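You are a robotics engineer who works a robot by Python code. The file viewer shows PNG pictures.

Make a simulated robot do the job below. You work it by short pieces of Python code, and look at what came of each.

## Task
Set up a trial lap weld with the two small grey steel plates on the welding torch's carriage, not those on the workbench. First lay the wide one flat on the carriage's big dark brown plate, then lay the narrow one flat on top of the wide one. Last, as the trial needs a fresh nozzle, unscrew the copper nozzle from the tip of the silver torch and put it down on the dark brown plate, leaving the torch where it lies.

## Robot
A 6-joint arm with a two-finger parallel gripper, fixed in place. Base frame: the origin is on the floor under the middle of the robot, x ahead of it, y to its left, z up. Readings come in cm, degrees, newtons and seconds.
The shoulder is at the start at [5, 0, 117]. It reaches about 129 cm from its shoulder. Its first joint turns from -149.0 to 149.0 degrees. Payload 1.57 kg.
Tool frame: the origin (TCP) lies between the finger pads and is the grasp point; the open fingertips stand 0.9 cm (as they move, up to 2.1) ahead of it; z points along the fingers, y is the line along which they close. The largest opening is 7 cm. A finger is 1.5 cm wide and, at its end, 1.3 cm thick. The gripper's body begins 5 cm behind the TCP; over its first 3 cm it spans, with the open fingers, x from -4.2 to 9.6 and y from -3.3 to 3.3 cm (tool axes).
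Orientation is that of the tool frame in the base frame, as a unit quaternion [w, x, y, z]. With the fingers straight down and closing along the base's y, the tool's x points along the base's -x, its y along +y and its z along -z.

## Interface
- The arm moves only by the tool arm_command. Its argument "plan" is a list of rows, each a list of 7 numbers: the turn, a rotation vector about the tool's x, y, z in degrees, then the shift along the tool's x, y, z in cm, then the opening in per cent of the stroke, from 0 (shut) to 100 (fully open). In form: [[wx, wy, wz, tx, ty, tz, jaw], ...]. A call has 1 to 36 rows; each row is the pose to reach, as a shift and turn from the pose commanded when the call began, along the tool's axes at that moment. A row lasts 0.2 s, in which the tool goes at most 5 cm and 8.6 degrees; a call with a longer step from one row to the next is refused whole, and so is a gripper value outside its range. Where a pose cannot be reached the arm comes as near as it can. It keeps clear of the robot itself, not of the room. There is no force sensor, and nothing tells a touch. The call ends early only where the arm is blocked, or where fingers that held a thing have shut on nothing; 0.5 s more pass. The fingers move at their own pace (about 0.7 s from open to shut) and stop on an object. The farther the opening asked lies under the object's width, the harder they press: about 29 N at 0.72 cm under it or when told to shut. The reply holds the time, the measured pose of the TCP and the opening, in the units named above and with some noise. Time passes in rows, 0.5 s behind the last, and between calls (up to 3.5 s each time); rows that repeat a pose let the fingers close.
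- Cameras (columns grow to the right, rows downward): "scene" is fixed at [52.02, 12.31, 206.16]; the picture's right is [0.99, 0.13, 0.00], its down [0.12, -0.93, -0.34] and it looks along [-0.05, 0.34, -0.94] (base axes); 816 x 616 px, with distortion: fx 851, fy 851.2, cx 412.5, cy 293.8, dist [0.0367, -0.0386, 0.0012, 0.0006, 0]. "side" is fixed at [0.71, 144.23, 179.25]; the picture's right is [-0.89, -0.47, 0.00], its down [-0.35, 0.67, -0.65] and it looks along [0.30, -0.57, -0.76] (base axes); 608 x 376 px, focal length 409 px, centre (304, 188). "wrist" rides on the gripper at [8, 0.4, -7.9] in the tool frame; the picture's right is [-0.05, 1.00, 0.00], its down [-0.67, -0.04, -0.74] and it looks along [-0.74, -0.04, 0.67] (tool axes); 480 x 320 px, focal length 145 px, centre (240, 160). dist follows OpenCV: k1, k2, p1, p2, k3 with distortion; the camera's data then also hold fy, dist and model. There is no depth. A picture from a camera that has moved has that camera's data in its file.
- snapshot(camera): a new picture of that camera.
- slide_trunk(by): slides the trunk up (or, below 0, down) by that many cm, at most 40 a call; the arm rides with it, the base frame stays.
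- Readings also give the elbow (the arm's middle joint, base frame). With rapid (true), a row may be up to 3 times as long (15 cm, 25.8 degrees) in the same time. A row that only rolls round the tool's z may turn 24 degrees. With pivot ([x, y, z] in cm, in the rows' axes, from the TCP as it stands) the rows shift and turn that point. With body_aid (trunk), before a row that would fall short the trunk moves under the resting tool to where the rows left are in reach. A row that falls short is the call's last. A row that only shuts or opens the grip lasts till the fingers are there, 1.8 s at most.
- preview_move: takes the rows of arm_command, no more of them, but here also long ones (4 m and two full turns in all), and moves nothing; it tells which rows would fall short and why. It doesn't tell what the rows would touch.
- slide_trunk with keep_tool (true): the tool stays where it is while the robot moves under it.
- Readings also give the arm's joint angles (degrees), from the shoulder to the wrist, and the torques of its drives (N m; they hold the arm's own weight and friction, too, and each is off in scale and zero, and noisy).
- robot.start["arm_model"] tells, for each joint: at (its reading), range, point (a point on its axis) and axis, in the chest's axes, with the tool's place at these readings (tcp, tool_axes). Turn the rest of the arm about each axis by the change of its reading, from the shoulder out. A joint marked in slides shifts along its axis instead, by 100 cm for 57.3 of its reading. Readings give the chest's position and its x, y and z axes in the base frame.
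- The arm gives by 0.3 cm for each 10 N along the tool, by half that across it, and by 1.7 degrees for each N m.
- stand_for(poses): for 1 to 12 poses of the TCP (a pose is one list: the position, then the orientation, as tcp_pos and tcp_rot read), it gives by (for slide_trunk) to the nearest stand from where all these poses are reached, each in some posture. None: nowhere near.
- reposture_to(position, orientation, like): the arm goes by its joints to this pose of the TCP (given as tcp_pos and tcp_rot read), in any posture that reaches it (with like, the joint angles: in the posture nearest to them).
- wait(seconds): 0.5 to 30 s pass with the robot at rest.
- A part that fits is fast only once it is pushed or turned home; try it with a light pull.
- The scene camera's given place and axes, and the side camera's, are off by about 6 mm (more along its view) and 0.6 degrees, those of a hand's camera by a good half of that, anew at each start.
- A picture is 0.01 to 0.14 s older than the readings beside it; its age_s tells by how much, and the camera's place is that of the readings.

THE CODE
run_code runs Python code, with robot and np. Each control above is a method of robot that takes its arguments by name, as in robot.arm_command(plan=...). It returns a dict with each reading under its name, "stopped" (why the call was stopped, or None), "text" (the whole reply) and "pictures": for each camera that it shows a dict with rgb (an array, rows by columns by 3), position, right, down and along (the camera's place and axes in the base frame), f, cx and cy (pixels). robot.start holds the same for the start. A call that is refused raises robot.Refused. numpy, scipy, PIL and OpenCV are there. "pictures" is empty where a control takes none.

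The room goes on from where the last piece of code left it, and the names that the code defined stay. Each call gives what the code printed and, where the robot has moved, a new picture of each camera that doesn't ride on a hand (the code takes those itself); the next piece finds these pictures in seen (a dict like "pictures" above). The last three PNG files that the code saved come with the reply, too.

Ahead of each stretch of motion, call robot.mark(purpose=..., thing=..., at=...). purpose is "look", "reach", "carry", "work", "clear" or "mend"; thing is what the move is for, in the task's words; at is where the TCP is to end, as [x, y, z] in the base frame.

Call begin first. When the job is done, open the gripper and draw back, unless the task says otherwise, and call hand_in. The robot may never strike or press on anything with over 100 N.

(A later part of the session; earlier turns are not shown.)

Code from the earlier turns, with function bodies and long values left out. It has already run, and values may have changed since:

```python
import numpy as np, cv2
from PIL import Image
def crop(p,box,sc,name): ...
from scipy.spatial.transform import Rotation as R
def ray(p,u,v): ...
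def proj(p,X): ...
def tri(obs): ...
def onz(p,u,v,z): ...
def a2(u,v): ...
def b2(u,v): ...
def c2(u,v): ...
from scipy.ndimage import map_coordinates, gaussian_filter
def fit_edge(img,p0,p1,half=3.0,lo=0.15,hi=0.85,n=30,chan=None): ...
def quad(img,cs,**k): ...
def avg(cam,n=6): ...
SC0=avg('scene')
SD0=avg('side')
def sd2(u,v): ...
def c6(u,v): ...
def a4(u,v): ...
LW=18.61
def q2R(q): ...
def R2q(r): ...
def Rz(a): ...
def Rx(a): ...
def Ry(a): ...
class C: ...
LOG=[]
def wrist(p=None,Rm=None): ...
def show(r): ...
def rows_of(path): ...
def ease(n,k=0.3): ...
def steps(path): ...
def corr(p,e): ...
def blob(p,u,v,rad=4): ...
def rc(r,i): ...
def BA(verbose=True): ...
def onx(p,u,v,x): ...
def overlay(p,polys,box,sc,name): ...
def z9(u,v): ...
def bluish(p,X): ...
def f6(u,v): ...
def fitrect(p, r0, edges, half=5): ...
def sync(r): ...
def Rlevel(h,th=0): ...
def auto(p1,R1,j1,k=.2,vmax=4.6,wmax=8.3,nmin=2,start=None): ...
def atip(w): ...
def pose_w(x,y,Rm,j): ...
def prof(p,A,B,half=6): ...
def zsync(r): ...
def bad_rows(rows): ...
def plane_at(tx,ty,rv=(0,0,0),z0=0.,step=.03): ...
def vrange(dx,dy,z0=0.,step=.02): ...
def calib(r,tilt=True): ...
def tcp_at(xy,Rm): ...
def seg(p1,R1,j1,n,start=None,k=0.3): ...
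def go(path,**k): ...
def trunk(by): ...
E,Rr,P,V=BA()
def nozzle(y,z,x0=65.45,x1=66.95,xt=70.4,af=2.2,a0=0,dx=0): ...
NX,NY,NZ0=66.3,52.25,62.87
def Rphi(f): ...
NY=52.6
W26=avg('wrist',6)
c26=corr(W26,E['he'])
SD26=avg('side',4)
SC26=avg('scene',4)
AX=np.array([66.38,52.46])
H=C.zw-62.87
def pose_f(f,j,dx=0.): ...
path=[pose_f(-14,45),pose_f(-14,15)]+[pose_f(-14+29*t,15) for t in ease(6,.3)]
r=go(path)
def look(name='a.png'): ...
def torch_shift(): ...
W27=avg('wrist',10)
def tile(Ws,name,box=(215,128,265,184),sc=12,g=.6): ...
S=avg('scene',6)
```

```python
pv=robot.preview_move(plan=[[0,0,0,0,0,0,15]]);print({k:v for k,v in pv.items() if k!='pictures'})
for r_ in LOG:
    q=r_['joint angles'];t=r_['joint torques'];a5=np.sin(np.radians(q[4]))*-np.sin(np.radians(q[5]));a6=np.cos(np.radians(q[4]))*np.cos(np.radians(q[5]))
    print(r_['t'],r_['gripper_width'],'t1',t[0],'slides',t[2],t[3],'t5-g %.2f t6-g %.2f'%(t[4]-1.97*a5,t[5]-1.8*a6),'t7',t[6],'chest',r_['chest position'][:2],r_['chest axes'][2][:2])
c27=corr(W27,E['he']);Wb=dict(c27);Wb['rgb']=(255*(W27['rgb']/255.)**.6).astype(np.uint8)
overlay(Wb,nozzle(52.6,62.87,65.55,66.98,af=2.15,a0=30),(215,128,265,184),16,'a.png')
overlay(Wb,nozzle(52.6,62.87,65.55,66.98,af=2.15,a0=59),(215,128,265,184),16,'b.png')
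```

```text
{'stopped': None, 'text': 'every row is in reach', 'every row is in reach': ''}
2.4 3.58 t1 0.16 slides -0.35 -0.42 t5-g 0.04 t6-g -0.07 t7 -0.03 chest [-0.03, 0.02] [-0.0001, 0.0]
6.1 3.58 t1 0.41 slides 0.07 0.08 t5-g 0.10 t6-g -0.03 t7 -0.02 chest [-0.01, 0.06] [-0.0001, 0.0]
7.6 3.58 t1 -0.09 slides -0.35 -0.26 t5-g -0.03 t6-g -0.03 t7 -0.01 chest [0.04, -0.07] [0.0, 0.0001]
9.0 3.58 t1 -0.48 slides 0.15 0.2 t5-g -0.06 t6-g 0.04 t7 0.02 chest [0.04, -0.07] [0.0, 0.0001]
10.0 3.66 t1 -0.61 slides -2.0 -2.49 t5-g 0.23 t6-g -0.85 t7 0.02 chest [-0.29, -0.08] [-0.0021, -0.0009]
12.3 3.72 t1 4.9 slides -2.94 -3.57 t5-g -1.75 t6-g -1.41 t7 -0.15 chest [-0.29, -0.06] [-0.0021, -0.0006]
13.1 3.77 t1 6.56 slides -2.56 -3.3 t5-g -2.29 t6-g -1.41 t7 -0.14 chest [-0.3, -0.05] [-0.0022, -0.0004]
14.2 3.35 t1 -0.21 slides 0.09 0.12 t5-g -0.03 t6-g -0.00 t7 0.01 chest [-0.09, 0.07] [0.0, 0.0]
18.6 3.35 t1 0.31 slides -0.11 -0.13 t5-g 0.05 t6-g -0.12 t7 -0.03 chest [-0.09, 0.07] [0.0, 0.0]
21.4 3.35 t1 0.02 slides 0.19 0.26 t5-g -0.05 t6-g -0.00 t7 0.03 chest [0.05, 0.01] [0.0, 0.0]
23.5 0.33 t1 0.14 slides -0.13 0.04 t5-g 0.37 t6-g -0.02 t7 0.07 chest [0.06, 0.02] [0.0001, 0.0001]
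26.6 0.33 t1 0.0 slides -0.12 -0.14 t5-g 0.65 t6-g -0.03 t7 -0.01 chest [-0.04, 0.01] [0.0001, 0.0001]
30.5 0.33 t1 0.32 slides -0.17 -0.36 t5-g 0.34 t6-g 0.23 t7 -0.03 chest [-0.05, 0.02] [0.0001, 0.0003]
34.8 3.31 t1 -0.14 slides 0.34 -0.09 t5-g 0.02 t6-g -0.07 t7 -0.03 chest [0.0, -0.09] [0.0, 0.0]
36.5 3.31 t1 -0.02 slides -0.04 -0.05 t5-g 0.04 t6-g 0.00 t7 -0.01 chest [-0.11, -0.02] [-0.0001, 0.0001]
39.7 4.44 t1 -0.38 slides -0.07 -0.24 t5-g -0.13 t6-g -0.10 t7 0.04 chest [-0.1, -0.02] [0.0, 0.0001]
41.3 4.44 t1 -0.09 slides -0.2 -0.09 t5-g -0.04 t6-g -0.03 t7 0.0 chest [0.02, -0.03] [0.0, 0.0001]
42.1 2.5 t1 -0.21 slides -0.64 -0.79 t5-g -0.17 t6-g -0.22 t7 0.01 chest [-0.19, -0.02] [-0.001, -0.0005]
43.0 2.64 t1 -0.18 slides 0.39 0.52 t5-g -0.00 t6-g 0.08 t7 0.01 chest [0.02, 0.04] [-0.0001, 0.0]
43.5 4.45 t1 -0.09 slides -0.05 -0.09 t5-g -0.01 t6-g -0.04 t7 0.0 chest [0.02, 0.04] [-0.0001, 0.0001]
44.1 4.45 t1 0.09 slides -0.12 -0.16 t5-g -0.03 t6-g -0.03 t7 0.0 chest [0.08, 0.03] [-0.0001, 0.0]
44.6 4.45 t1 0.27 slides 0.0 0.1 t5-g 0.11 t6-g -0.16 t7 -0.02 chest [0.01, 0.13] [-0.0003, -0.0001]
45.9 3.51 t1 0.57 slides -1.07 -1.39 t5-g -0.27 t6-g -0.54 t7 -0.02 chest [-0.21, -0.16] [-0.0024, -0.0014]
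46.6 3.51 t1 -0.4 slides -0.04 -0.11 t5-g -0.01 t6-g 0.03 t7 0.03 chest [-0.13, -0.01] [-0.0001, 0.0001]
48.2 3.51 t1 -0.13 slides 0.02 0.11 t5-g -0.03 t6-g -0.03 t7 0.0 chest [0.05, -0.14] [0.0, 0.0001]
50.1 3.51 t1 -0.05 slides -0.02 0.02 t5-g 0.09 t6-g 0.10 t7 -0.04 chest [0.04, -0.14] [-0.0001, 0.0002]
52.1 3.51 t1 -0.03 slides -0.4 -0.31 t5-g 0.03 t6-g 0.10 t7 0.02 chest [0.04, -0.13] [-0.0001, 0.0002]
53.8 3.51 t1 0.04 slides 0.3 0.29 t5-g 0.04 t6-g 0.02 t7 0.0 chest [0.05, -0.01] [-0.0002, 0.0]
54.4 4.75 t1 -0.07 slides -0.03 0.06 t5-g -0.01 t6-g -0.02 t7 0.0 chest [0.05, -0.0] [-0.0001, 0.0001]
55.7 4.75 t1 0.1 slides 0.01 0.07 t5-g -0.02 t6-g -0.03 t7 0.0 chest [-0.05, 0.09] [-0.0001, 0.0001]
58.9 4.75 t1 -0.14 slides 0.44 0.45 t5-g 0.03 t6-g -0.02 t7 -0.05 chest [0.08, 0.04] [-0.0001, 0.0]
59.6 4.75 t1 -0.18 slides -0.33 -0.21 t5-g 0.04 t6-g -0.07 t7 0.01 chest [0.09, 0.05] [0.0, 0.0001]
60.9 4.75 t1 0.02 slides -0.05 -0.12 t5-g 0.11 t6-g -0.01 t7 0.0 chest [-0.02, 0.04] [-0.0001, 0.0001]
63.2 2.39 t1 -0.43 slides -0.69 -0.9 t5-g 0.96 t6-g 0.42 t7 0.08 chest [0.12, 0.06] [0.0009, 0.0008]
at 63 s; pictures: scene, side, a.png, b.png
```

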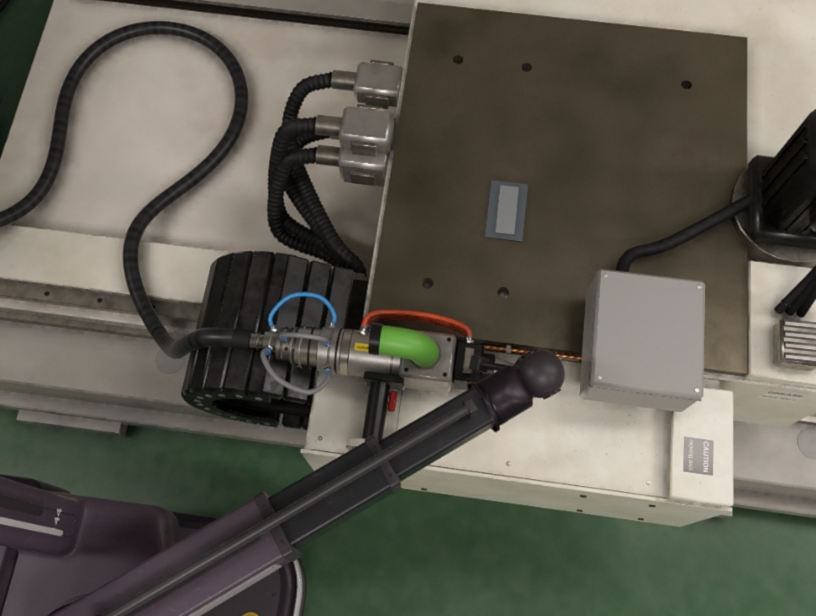

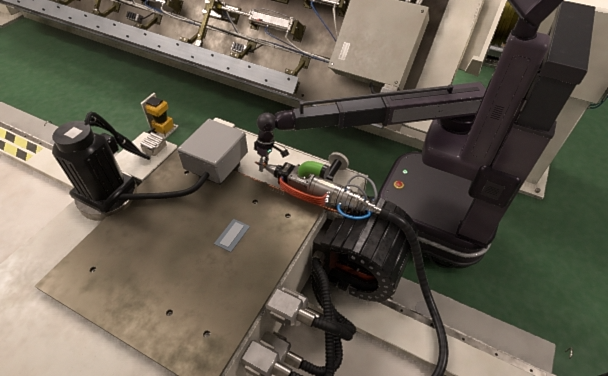

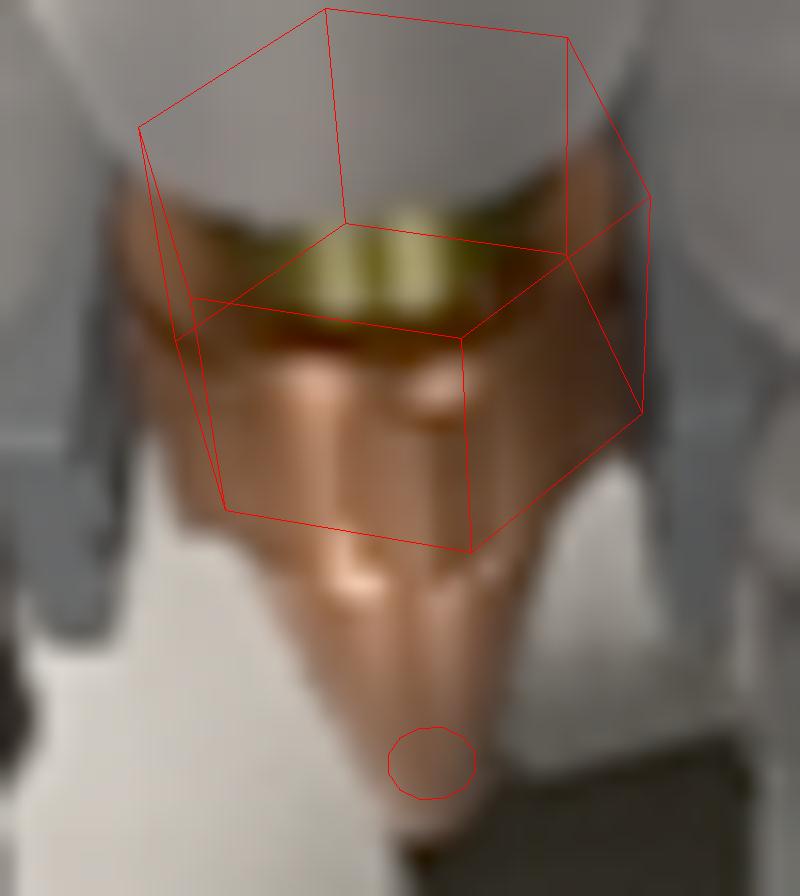

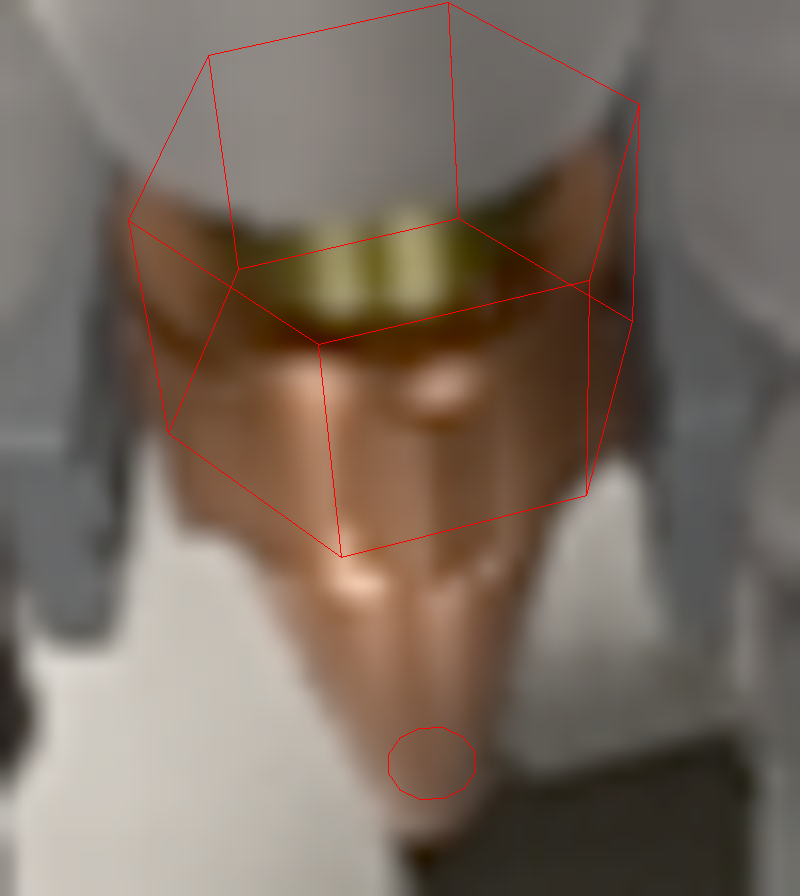

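```python
robot.mark(purpose='work',thing='copper nozzle',at=[66.3,52.55,62.4])
AX[1]=52.42
path=[(C.p.copy(),C.R,48)]+[pose_f(15-18*t,48) for t in ease(4,.3)]+[pose_f(-3,0),pose_f(-3,0)]
r=go(path);print(r['chest axes'][2]);W28=avg('wrist',6)
r=go([pose_f(-3+10*t,0) for t in ease(7,.15)]);print(r['chest axes'][2]);W29=avg('wrist',6)
tile([W28,W29],'a.png',box=(215,130,265,190));S=torch_shift()
```

```text
t 65.7 stopped None tcp [66.54, 52.54, 62.45] err [0.16 0.15 0.07] rot err [ 0.02 -0.01 -0.23] w 2.39
   q [-41.0, 0.0, 9.8, 9.4, -2.3, -92.1, 41.2] tau [1.24, 0.02, -0.93, -1.39, -0.45, -0.47, 0.01] chest [-0.12, 0.0, 80.93]
[-0.0002, 0.0001, 1.0]
t 67.3 stopped None tcp [66.41, 52.55, 62.35] err [ 0.03  0.08 -0.15] rot err [-0.7  0.   0. ] w 2.39
   q [-39.4, 0.0, 9.2, 8.8, 5.0, -85.9, 39.3] tau [-0.8, -0.02, 1.53, 1.92, 1.02, 1.01, -0.01] chest [-0.07, 0.02, 80.92]
[0.0006, 0.0005, 1.0]
torch shift cm [ 0.01 -0.   -0.02  0.02]
at 67 s; pictures: scene, side, a.png
```

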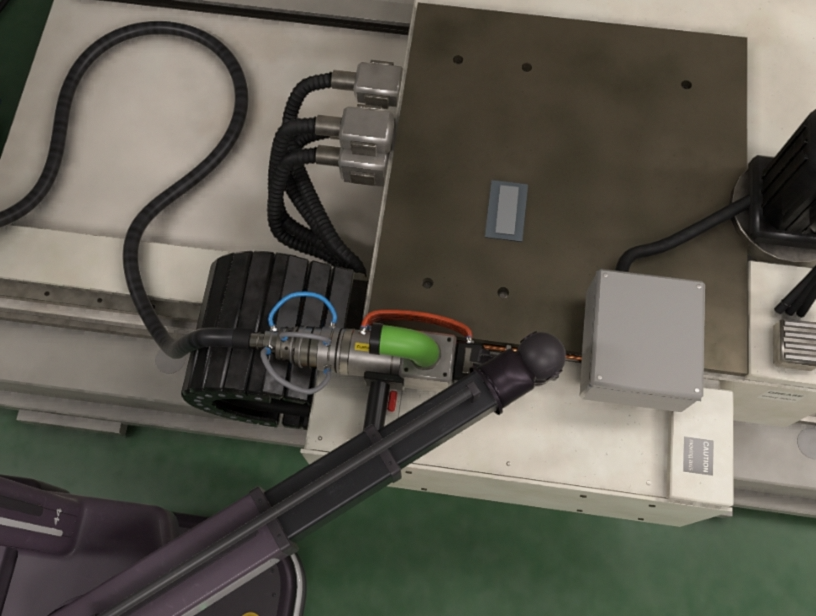

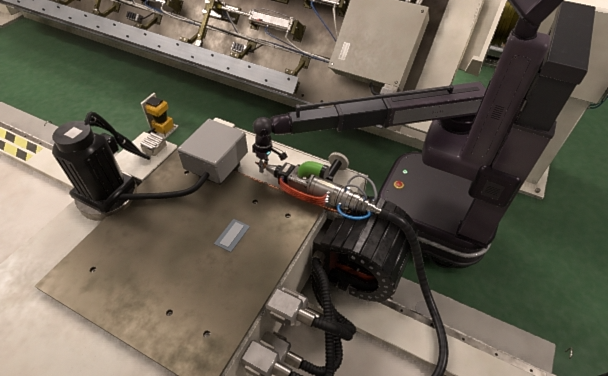

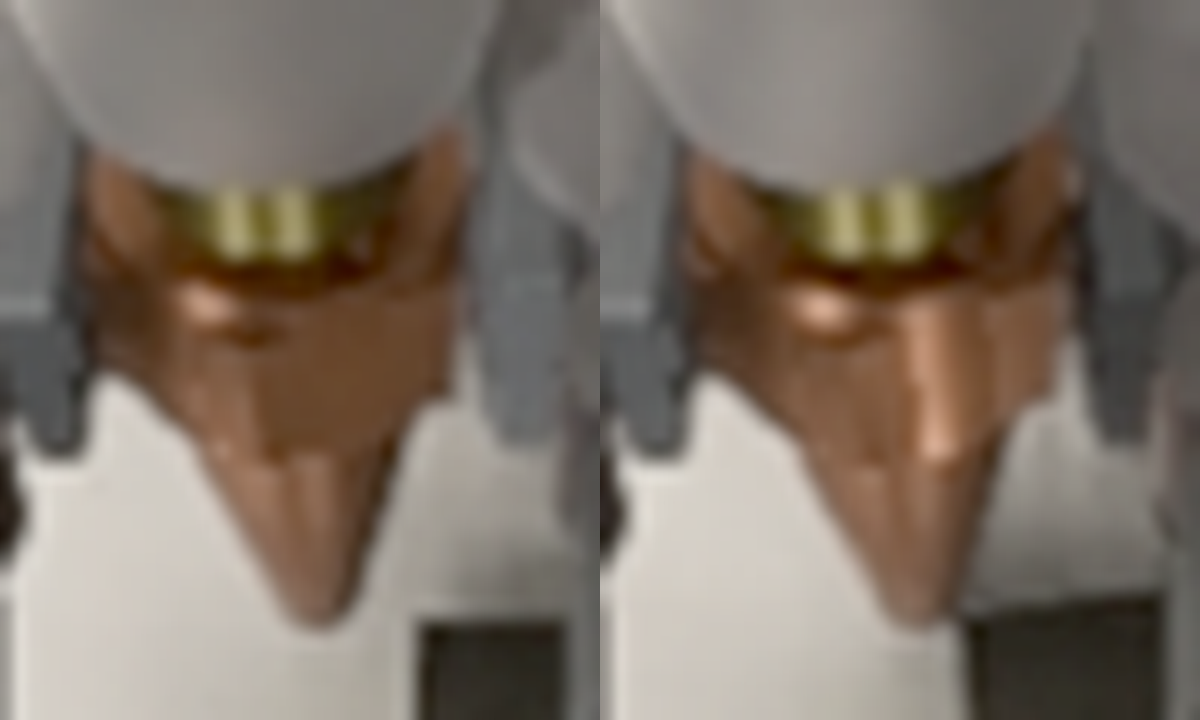

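```python
C.f=7;C.dx=0.
def stroke(f0,f1,n,dx0=0.,dx1=0.,jo=45):
    fa,da=C.f,C.dx;m=int(np.ceil((fa-f0)/8.3/.8))
    path=[(C.p.copy(),C.R,jo)]+[pose_f(fa+(f0-fa)*t,jo,da+(dx0-da)*t) for t in ease(m,.2)]+[pose_f(f0,0,dx0)]+[pose_f(f0+(f1-f0)*t,0,dx0+(dx1-dx0)*t) for t in ease(n,.2)]
    r=go(path);C.f=f1;C.dx=dx1
    q=r['joint angles'];t=r['joint torques'];a5=np.sin(np.radians(q[4]))*-np.sin(np.radians(q[5]));a6=np.cos(np.radians(q[4]))*np.cos(np.radians(q[5]))
    m5=t[4]-1.97*a5+.355*t[0];m6=t[5]-1.8*a6-.42*(t[2]+t[3])/2;up=r['chest axes'][2][0]/.0002
    print('Mx ~ %.2f'%(.78*m5/1.3+.62*m6/1.1-up*.18*np.sin(np.radians(f1))),'up N',up)
    return r
robot.mark(purpose='work',thing='copper nozzle',at=[66.35,52.55,62.6])
AX[1]=52.45
r=stroke(-10,10,8);W30=avg('wrist',6)
tile([W29,W30],'a.png',box=(215,130,265,190));S=torch_shift()
```

```text
t 71.2 stopped None tcp [66.36, 52.58, 62.64] err [-0.02  0.09 -0.  ] rot err [-0.13  0.1   0.12] w 2.09
   q [-38.8, 0.0, 9.0, 8.6, 7.8, -83.9, 38.2] tau [0.12, 0.05, 2.64, 3.27, 0.81, 1.28, 0.03] chest [-0.08, 0.02, 80.96]
Mx ~ 0.20 up N 2.0
torch shift cm [ 0.03 -0.02 -0.    0.01]
at 71 s; pictures: scene, side, a.png
```

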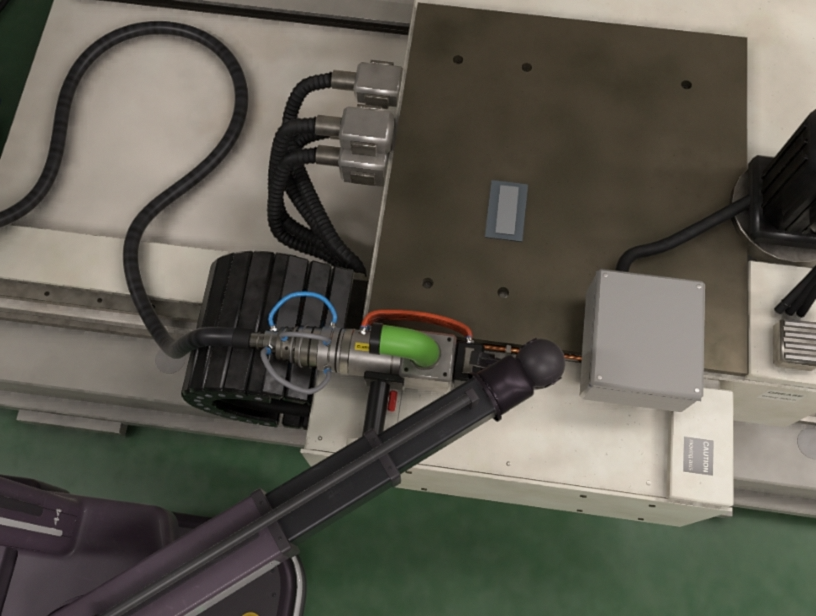

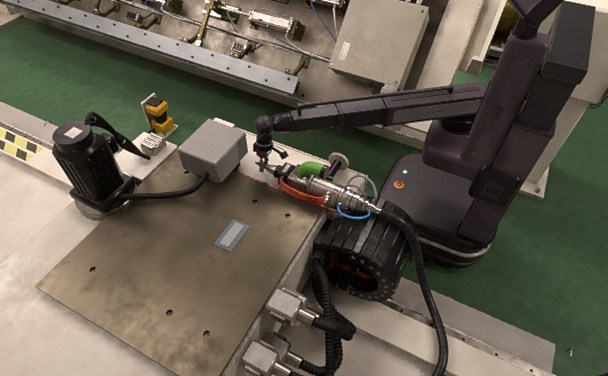

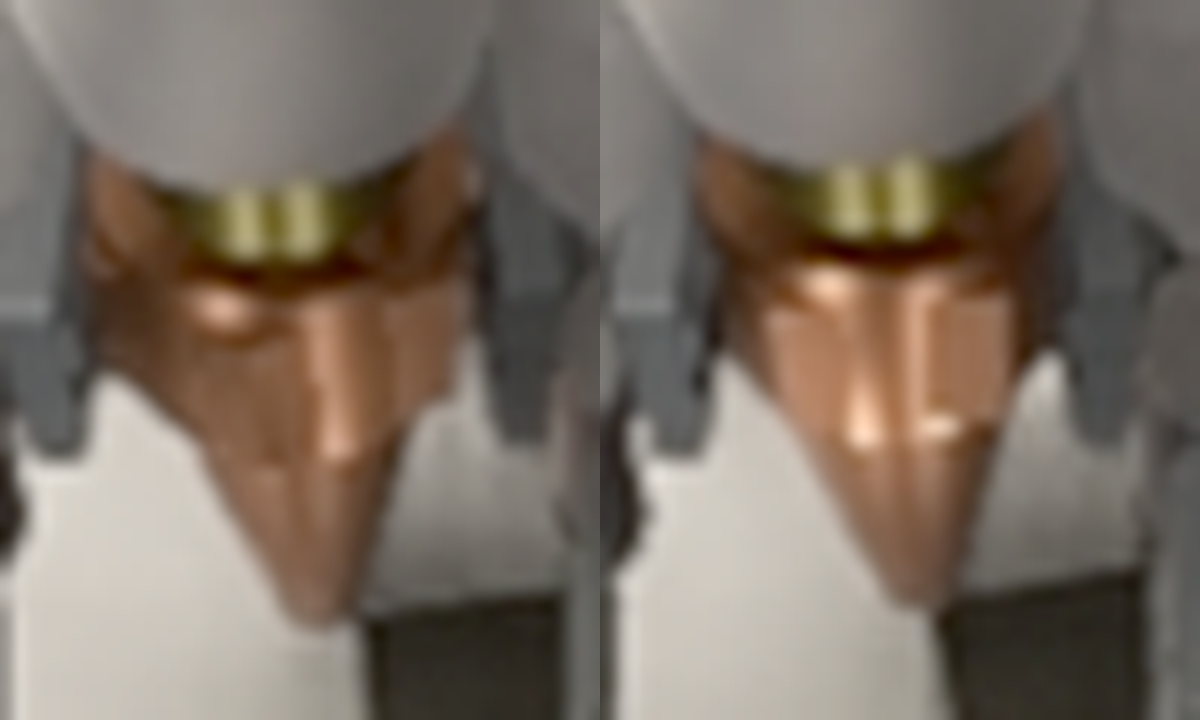

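```python
robot.mark(purpose='work',thing='copper nozzle',at=[66.45,52.55,62.9])
r=stroke(-15,15,6,0.,.1);W31=avg('wrist',6);TH=70
def force(r):
    q=r['joint angles'];t=r['joint torques'];ya=np.radians(-q[0]);Fr=(t[2]+t[3]);Ft=-t[0]/.62
    return np.array([Fr*np.cos(ya)-Ft*np.sin(ya),Fr*np.sin(ya)+Ft*np.cos(ya)])
def gap(Wn):
    a=Wn['rgb'].astype(float);vs=np.arange(128,195,.1);us=np.linspace(236,242,7)
    pr=np.array([[map_coordinates(a[...,c],[vs,np.full_like(vs,u)+(vs-150)*.07],order=1) for u in us] for c in range(3)]).mean(1)
    sat=(pr[0]-pr[2])/(pr[0]+pr[2]+1);red=(pr[0]-pr[1])/(pr[0]+pr[1]+1)
    v0=vs[np.argmax(sat>.25)];v1=vs[np.argmax((red>.12)&(vs>v0+2))]
    return round(v0,1),round(v1,1),round(v1-v0,1)
print(force(r),[gap(w_) for w_ in(W27,W29,W30,W31)])
tile([W27,W31],'a.png',box=(215,130,265,190));S=torch_shift()
```

```text
t 74.9 stopped None tcp [66.55, 52.57, 62.72] err [ 0.07  0.15 -0.27] rot err [-0.18 -0.13  0.1 ] w 2.09
   q [-37.8, 0.0, 8.7, 8.4, 11.7, -80.8, 36.8] tau [0.13, 0.04, 0.92, 1.14, 1.32, 1.28, 0.06] chest [0.09, 0.08, 80.81]
Mx ~ 0.69 up N 4.5
[1.76 1.1 ] [(np.float64(141.4), np.float64(146.8), np.float64(5.4)), (np.float64(145.3), np.float64(150.7), np.float64(5.4)), (np.float64(143.2), np.float64(149.0), np.float64(5.8)), (np.float64(142.2), np.float64(147.8), np.float64(5.6))]
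torch shift cm [0.17 0.02 0.15 0.03]
at 75 s; pictures: scene, side, a.png
```

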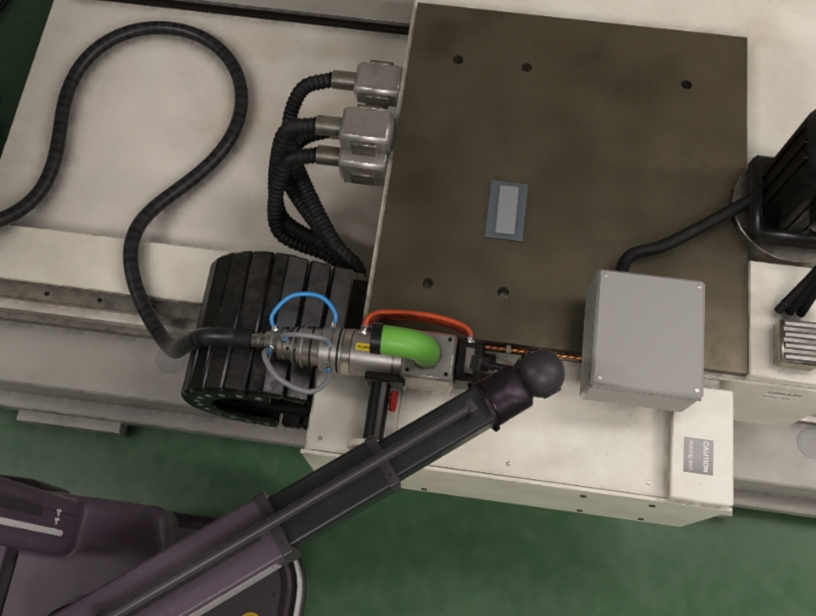

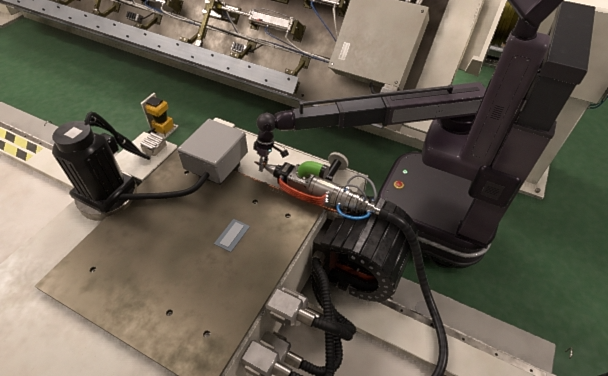

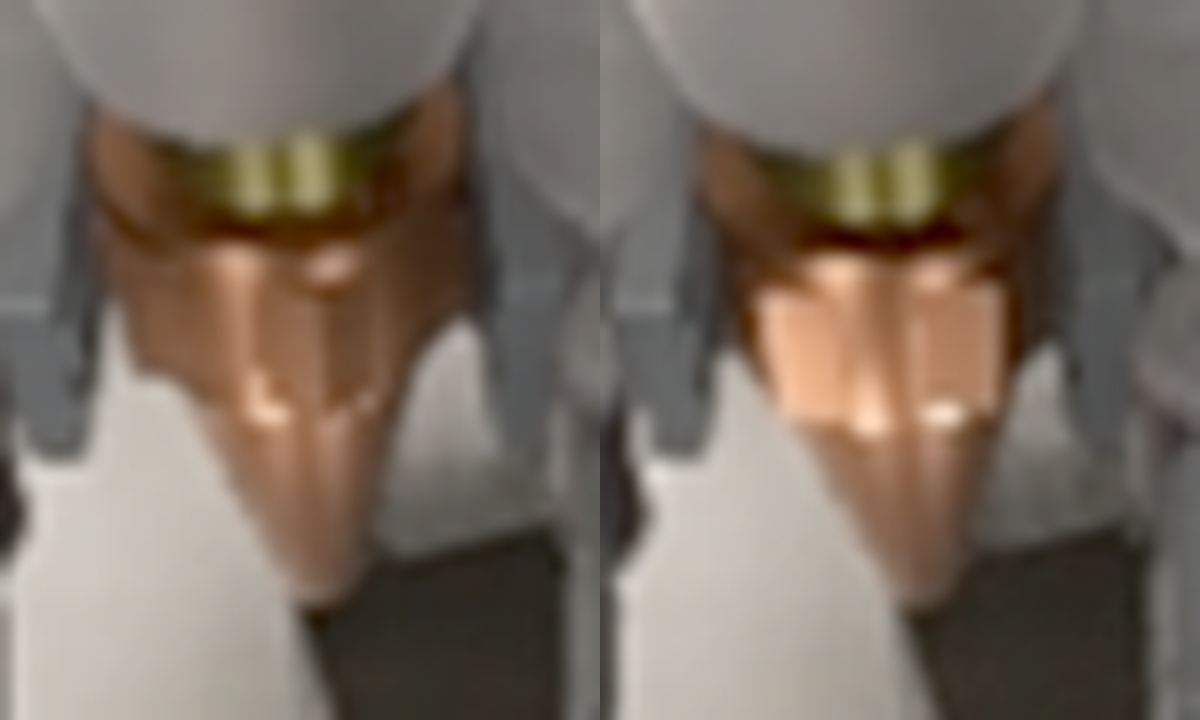

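```python
def report(r,f):
    q=r['joint angles'];t=r['joint torques'];a5=np.sin(np.radians(q[4]))*-np.sin(np.radians(q[5]));a6=np.cos(np.radians(q[4]))*np.cos(np.radians(q[5]))
    ya=np.radians(-q[0]);er=np.array([np.cos(ya),np.sin(ya),0]);et=np.array([-er[1],er[0],0]);z=q2R(r['tcp_rot']).apply([0,0,1])
    ax6=R.from_rotvec(er*np.radians(q[4])).apply(-et);up=(np.array(r['chest axes'][2])@er)/.00022
    F=er*(t[2]+t[3])*.95+et*(-t[0]/.72)+[0,0,up]
    Mw=np.linalg.solve(np.array([er,ax6,z]),[(t[4]-1.97*a5)/1.3,(t[5]-1.8*a6)/1.1,t[6]]);M=Mw-np.cross(z*.186,F)
    print('   phi',f,'F',F,'M',M,'width',r['gripper_width']);return F,M
for r_,f in zip(LOG[-5:],(15,-3,7,10,15)):report(r_,f)
def pose_g(f,j,D):
    Rm=Rphi(f);return (np.array([AX[0],AX[1]-D*np.sin(np.radians(f)),C.zw])+LW*Rm.apply([0,0,1]),Rm,j)
def tr(by):
    zw=C.zw+by;r=trunk(by);l=vrange(0,0);z0=np.nanmean([l[0]-.31,l[1]+.31]);C.zw=zw+(z0 if abs(z0)>.06 else 0);print('   plane',z0);return r
def turn(f1,n,D):
    f0=C.f;r=go([pose_g(f0+(f1-f0)*t,0,D) for t in ease(n,.2)]);C.f=f1;report(r,f1);return r
AX[0]=66.48;D=18.6
robot.mark(purpose='work',thing='copper nozzle',at=[66.5,52.55,62.9])
r=tr(-1.1);report(r,15);S=torch_shift();W32=avg('wrist',4);print(gap(W32))
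Sd=avg('side',4);Image.fromarray(np.vstack([SD0['rgb'][140:250,240:420],Sd['rgb'][140:250,240:420]])).resize((900,1100),Image.BICUBIC).save('b.png')
r=turn(25,4,D);W33=avg('wrist',4);print(gap(W33));S=torch_shift()
tile([W32,W33],'a.png',box=(215,130,265,190))
```

```text
phi 15 F [-1.56 -0.45  5.46] M [ 0.63 -0.13 -0.12] width 2.39
   phi -3 F [-0.53 -2.75 -0.39] M [ 0.05 -0.01 -0.01] width 2.39
   phi 7 F [1.83 2.94 3.55] M [0.4  0.13 0.02] width 2.39
   phi 10 F [4.48 3.39 2.56] M [0.24 0.32 0.02] width 2.09
   phi 15 F [1.66 1.06 5.18] M [ 0.68  0.03 -0.05] width 2.09
t 75.7 stopped None tcp [66.64, 52.66, 62.22] err [0.16 0.24 0.33] rot err [ 0.29 -0.33 -0.16] w 2.09
   q [-37.8, 0.0, 8.7, 8.4, 12.0, -80.6, 36.8] tau [1.86, 0.06, -4.06, -5.06, -1.88, -2.44, 0.03] chest [-0.05, 0.0, 80.01]
   plane -0.04000000000000001
   phi 15 F [-5.26 -7.35 -7.62] M [-1.22 -0.06 -0.06] width 2.09
torch shift cm [ 0.25 -0.1   0.31 -0.02]
(np.float64(145.2), np.float64(151.2), np.float64(6.0))
t 76.7 stopped None tcp [66.56, 52.54, 62.88] err [ 0.08  0.09 -0.12] rot err [-0.51 -0.25  0.06] w 2.09
   q [-36.1, 0.0, 8.2, 7.9, 20.0, -75.7, 33.4] tau [0.9, 0.02, 2.09, 2.72, 2.01, 2.18, 0.11] chest [0.15, -0.06, 79.92]
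   phi 25 F [4.43 1.68 5.45] M [ 1.06  0.11 -0.07] width 2.09
(np.float64(144.6), np.float64(150.3), np.float64(5.7))
torch shift cm [ 0.13  0.02  0.1  -0.02]
at 77 s; pictures: scene, side, b.png, a.png
```

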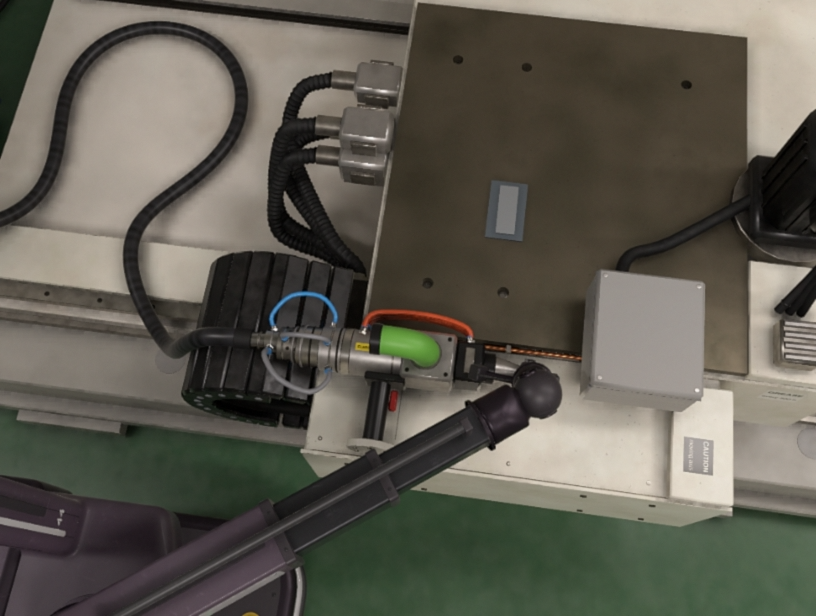

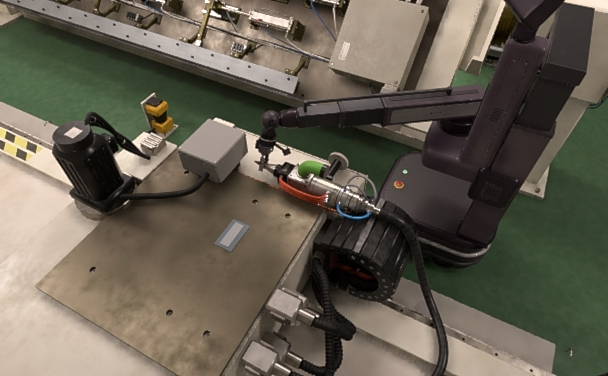

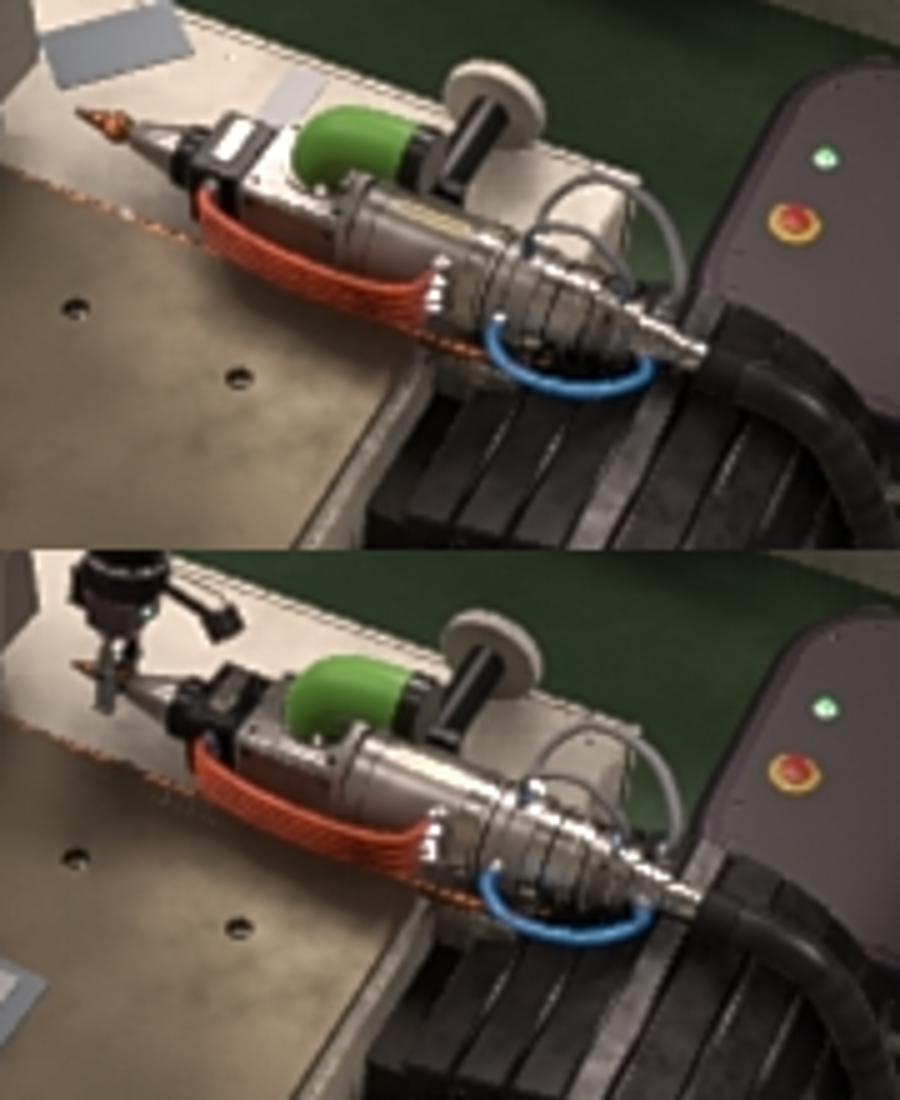

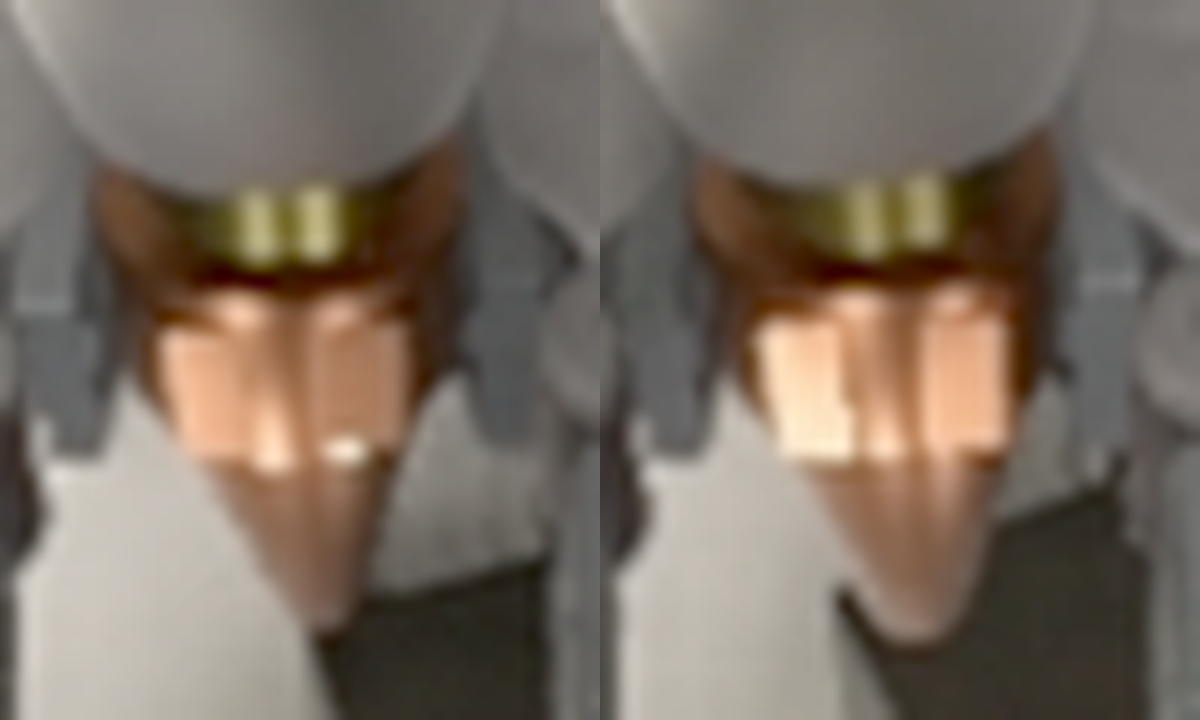

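```python
robot.mark(purpose='work',thing='copper nozzle',at=[66.6,52.2,63.6])
H0=C.zw-62.87;print(H0);AX[0]=66.42;AX[1]=52.45
path=[(C.p.copy(),C.R,52)]
for t in ease(8,.2):
    H=H0+(17.5-H0)*t;path.append(pose_f(25-51*t,52,-.1*t))
print(steps(path));r=go(path);W34=avg('wrist',4);S=torch_shift()
r=tr(62.87+17.5-(r['chest position'][2]+r['tcp_pos'][2]+LW*np.cos(np.radians(26)))/2)
W35=avg('wrist',4);c35=corr(W35,E['he']);c35['rgb']=(255*(W35['rgb']/255.)**.7).astype(np.uint8)
Rm=q2R(r['tcp_rot']);tp=np.array(r['tcp_pos'])
overlay(c35,nozzle(52.57,62.87,65.55,66.98,af=2.15,a0=30+55,dx=.15)+[[tp+Rm.apply([0,0,.86])]],(180,100,300,200),9,'a.png')
```

```text
16.998619258688585
(np.float64(0.8713775622087957), np.float64(7.846153846153849))
t 79.3 stopped None tcp [66.4, 52.99, 63.08] err [ 0.08  0.16 -0.06] rot err [-0.13 -0.03 -0.11] w 3.67
   q [-44.9, 0.0, 11.2, 10.9, -19.3, -108.0, 41.9] tau [0.06, 0.07, -0.33, -0.31, -0.7, -0.72, 0.0] chest [-0.0, -0.03, 79.84]
torch shift cm [0.19 0.03 0.19 0.  ]
t 80.1 stopped None tcp [66.42, 52.91, 63.7] err [0.1  0.08 0.01] rot err [-0.02 -0.11  0.03] w 3.67
   q [-44.9, 0.0, 11.2, 10.9, -19.2, -108.0, 41.9] tau [0.02, 0.04, 0.24, 0.0, -0.57, -0.59, -0.01] chest [-0.0, -0.07, 80.38]
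   plane -0.04000000000000001
at 80 s; pictures: scene, side, a.png
```

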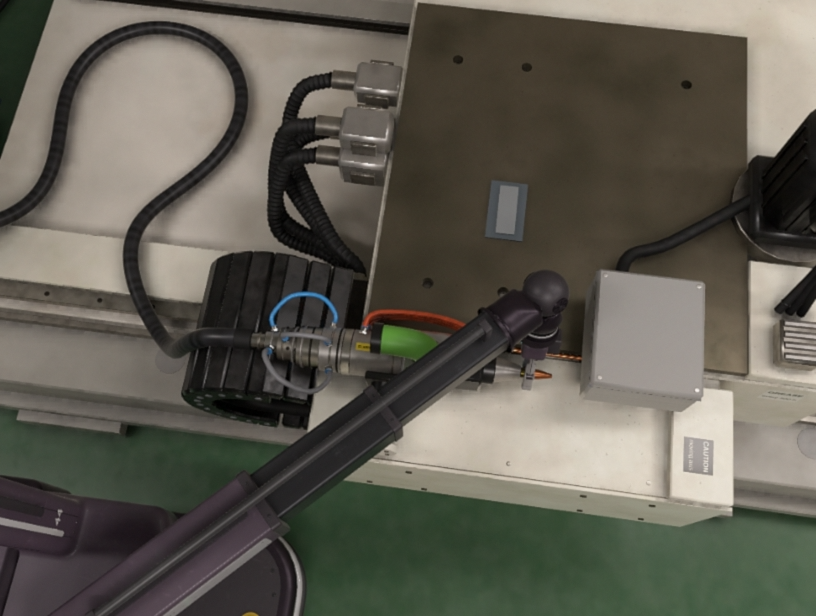

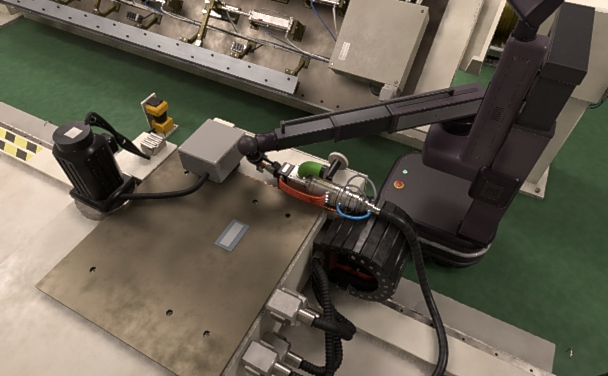

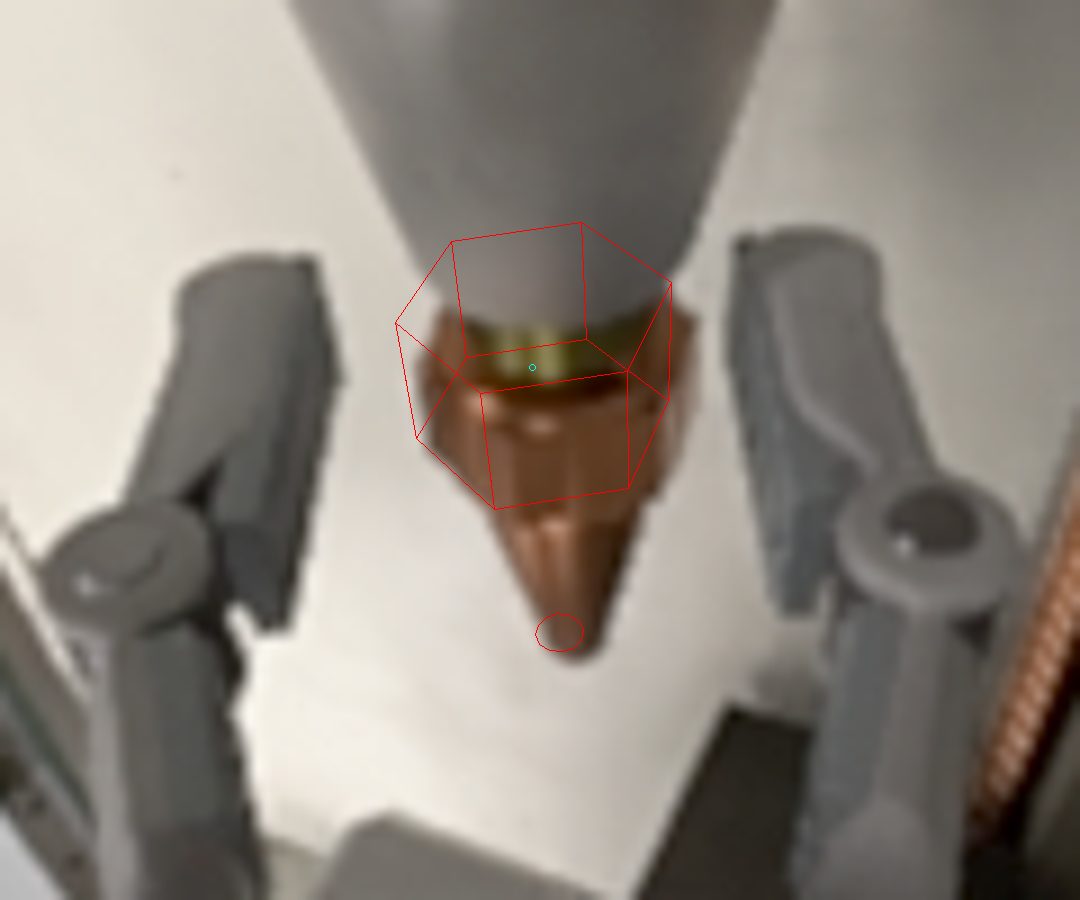

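```python
S=avg('scene',8)
Image.fromarray(np.vstack([SC0['rgb'][360:395,500:565],SC26['rgb'][360:395,500:565],S['rgb'][360:395,500:565]])).resize((780,1260),Image.BICUBIC).save('a.png')
def tipc(S):
    a=S['rgb'].astype(float)[368:386,538:558];m=np.clip(a[...,0]-a[...,2]-30,0,60);yy,xx=np.mgrid[368:386,538:558];return (m*yy).sum()/m.sum(),m.sum(0).round()
for p in(SC0,SC26,S):print(tipc(p))
tile([W26,W35],'b.png',box=(215,125,265,185))
```

```text
(np.float64(376.0258507853403), array([411., 385., 355., 322., 292., 257., 232., 199., 175., 154., 134.,  98.,  42.,   0.,   0.,   0.,   0.,   0.,   0.,   0.]))
(np.float64(376.09431345353676), array([374., 354., 332., 298., 269., 242., 217., 191., 171., 155., 137., 102.,  41.,   1.,   0.,   0.,   0.,   0.,   0.,   0.]))
(np.float64(374.9823750361167), array([404., 388., 373., 348., 320., 293., 262., 240., 215., 194., 166., 131.,  89.,  37.,   1.,   0.,   0.,   0.,   0.,   0.]))
at 80 s; pictures: a.png, b.png
```

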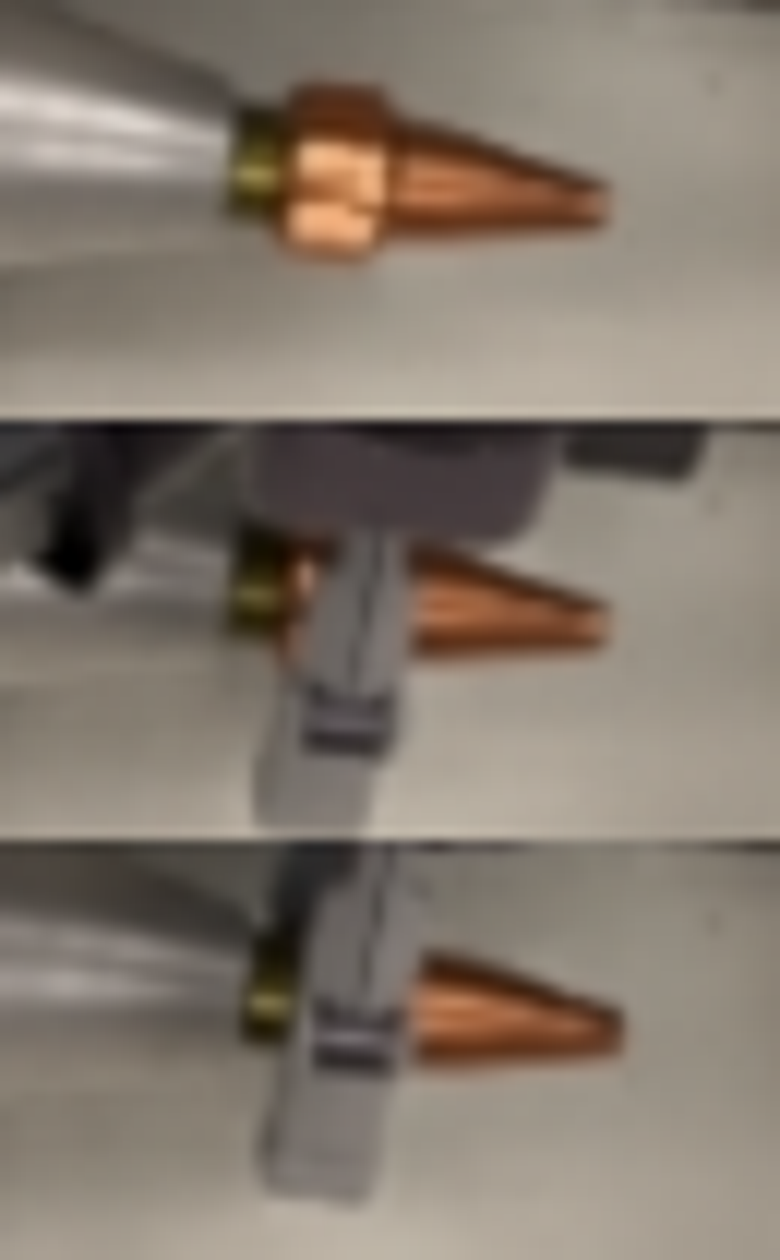

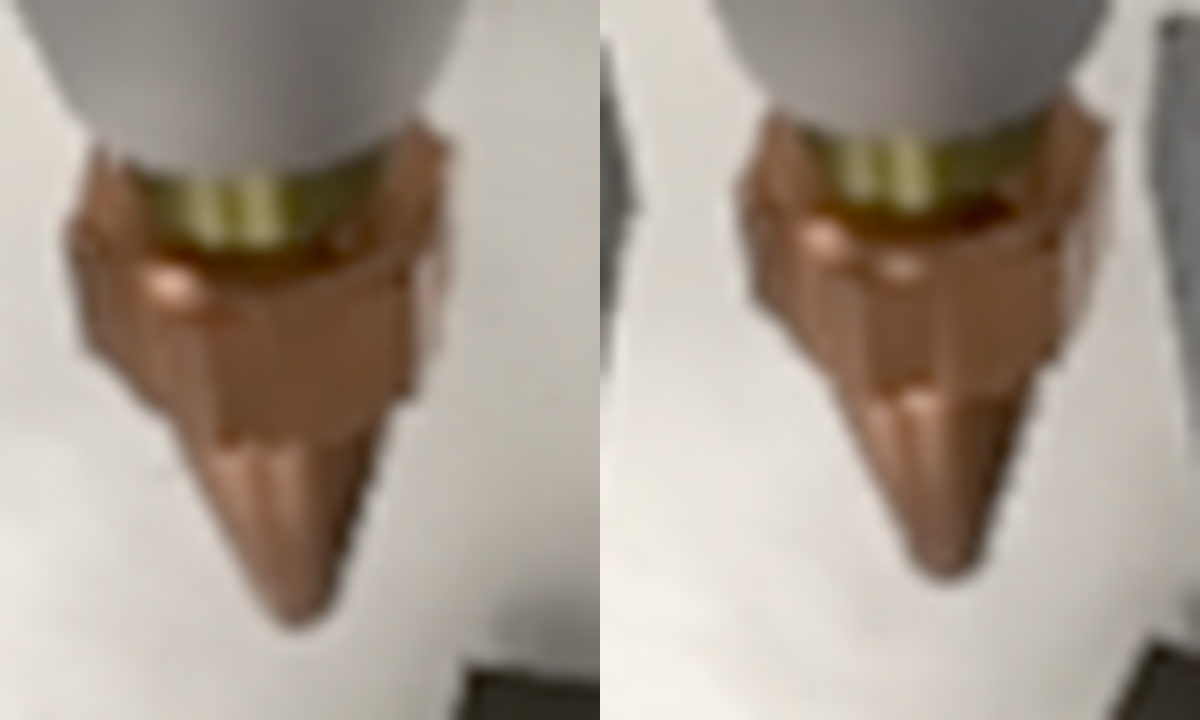

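```python
AX[1]=52.66;H=17.5;JL=28
robot.mark(purpose='work',thing='copper nozzle',at=[66.7,52.4,63.65])
path=[pose_f(-26,42,-.05),pose_f(-26,JL,-.05)]+[pose_f(-26+52*t,JL,-.05+.25*t*t) for t in ease(9,.25)]
print(steps(path));r=go(path);report(r,26);C.f=26;C.dx=.2
WS=[avg('wrist',6)];print(gap(WS[-1]));S=torch_shift()
tile([W35,WS[-1]],'a.png',box=(205,120,275,185),sc=9)
```

```text
(np.float64(0.6731133958246247), np.float64(7.6721311475409895))
t 82.8 stopped None tcp [66.66, 52.33, 63.79] err [0.04 0.05 0.1 ] rot err [-0.12 -0.22 -0.05] w 2.15
   q [-35.7, 0.0, 8.1, 7.8, 21.4, -75.0, 32.8] tau [-0.53, 0.06, 1.06, 1.32, 1.33, 1.11, 0.14] chest [0.03, -0.05, 80.4]
   phi 26 F [1.41 1.92 1.9 ] M [ 0.25  0.06 -0.12] width 2.15
(np.float64(131.8), np.float64(137.2), np.float64(5.4))
torch shift cm [ 0.17  0.09  0.18 -0.01]
at 83 s; pictures: scene, side, a.png
```

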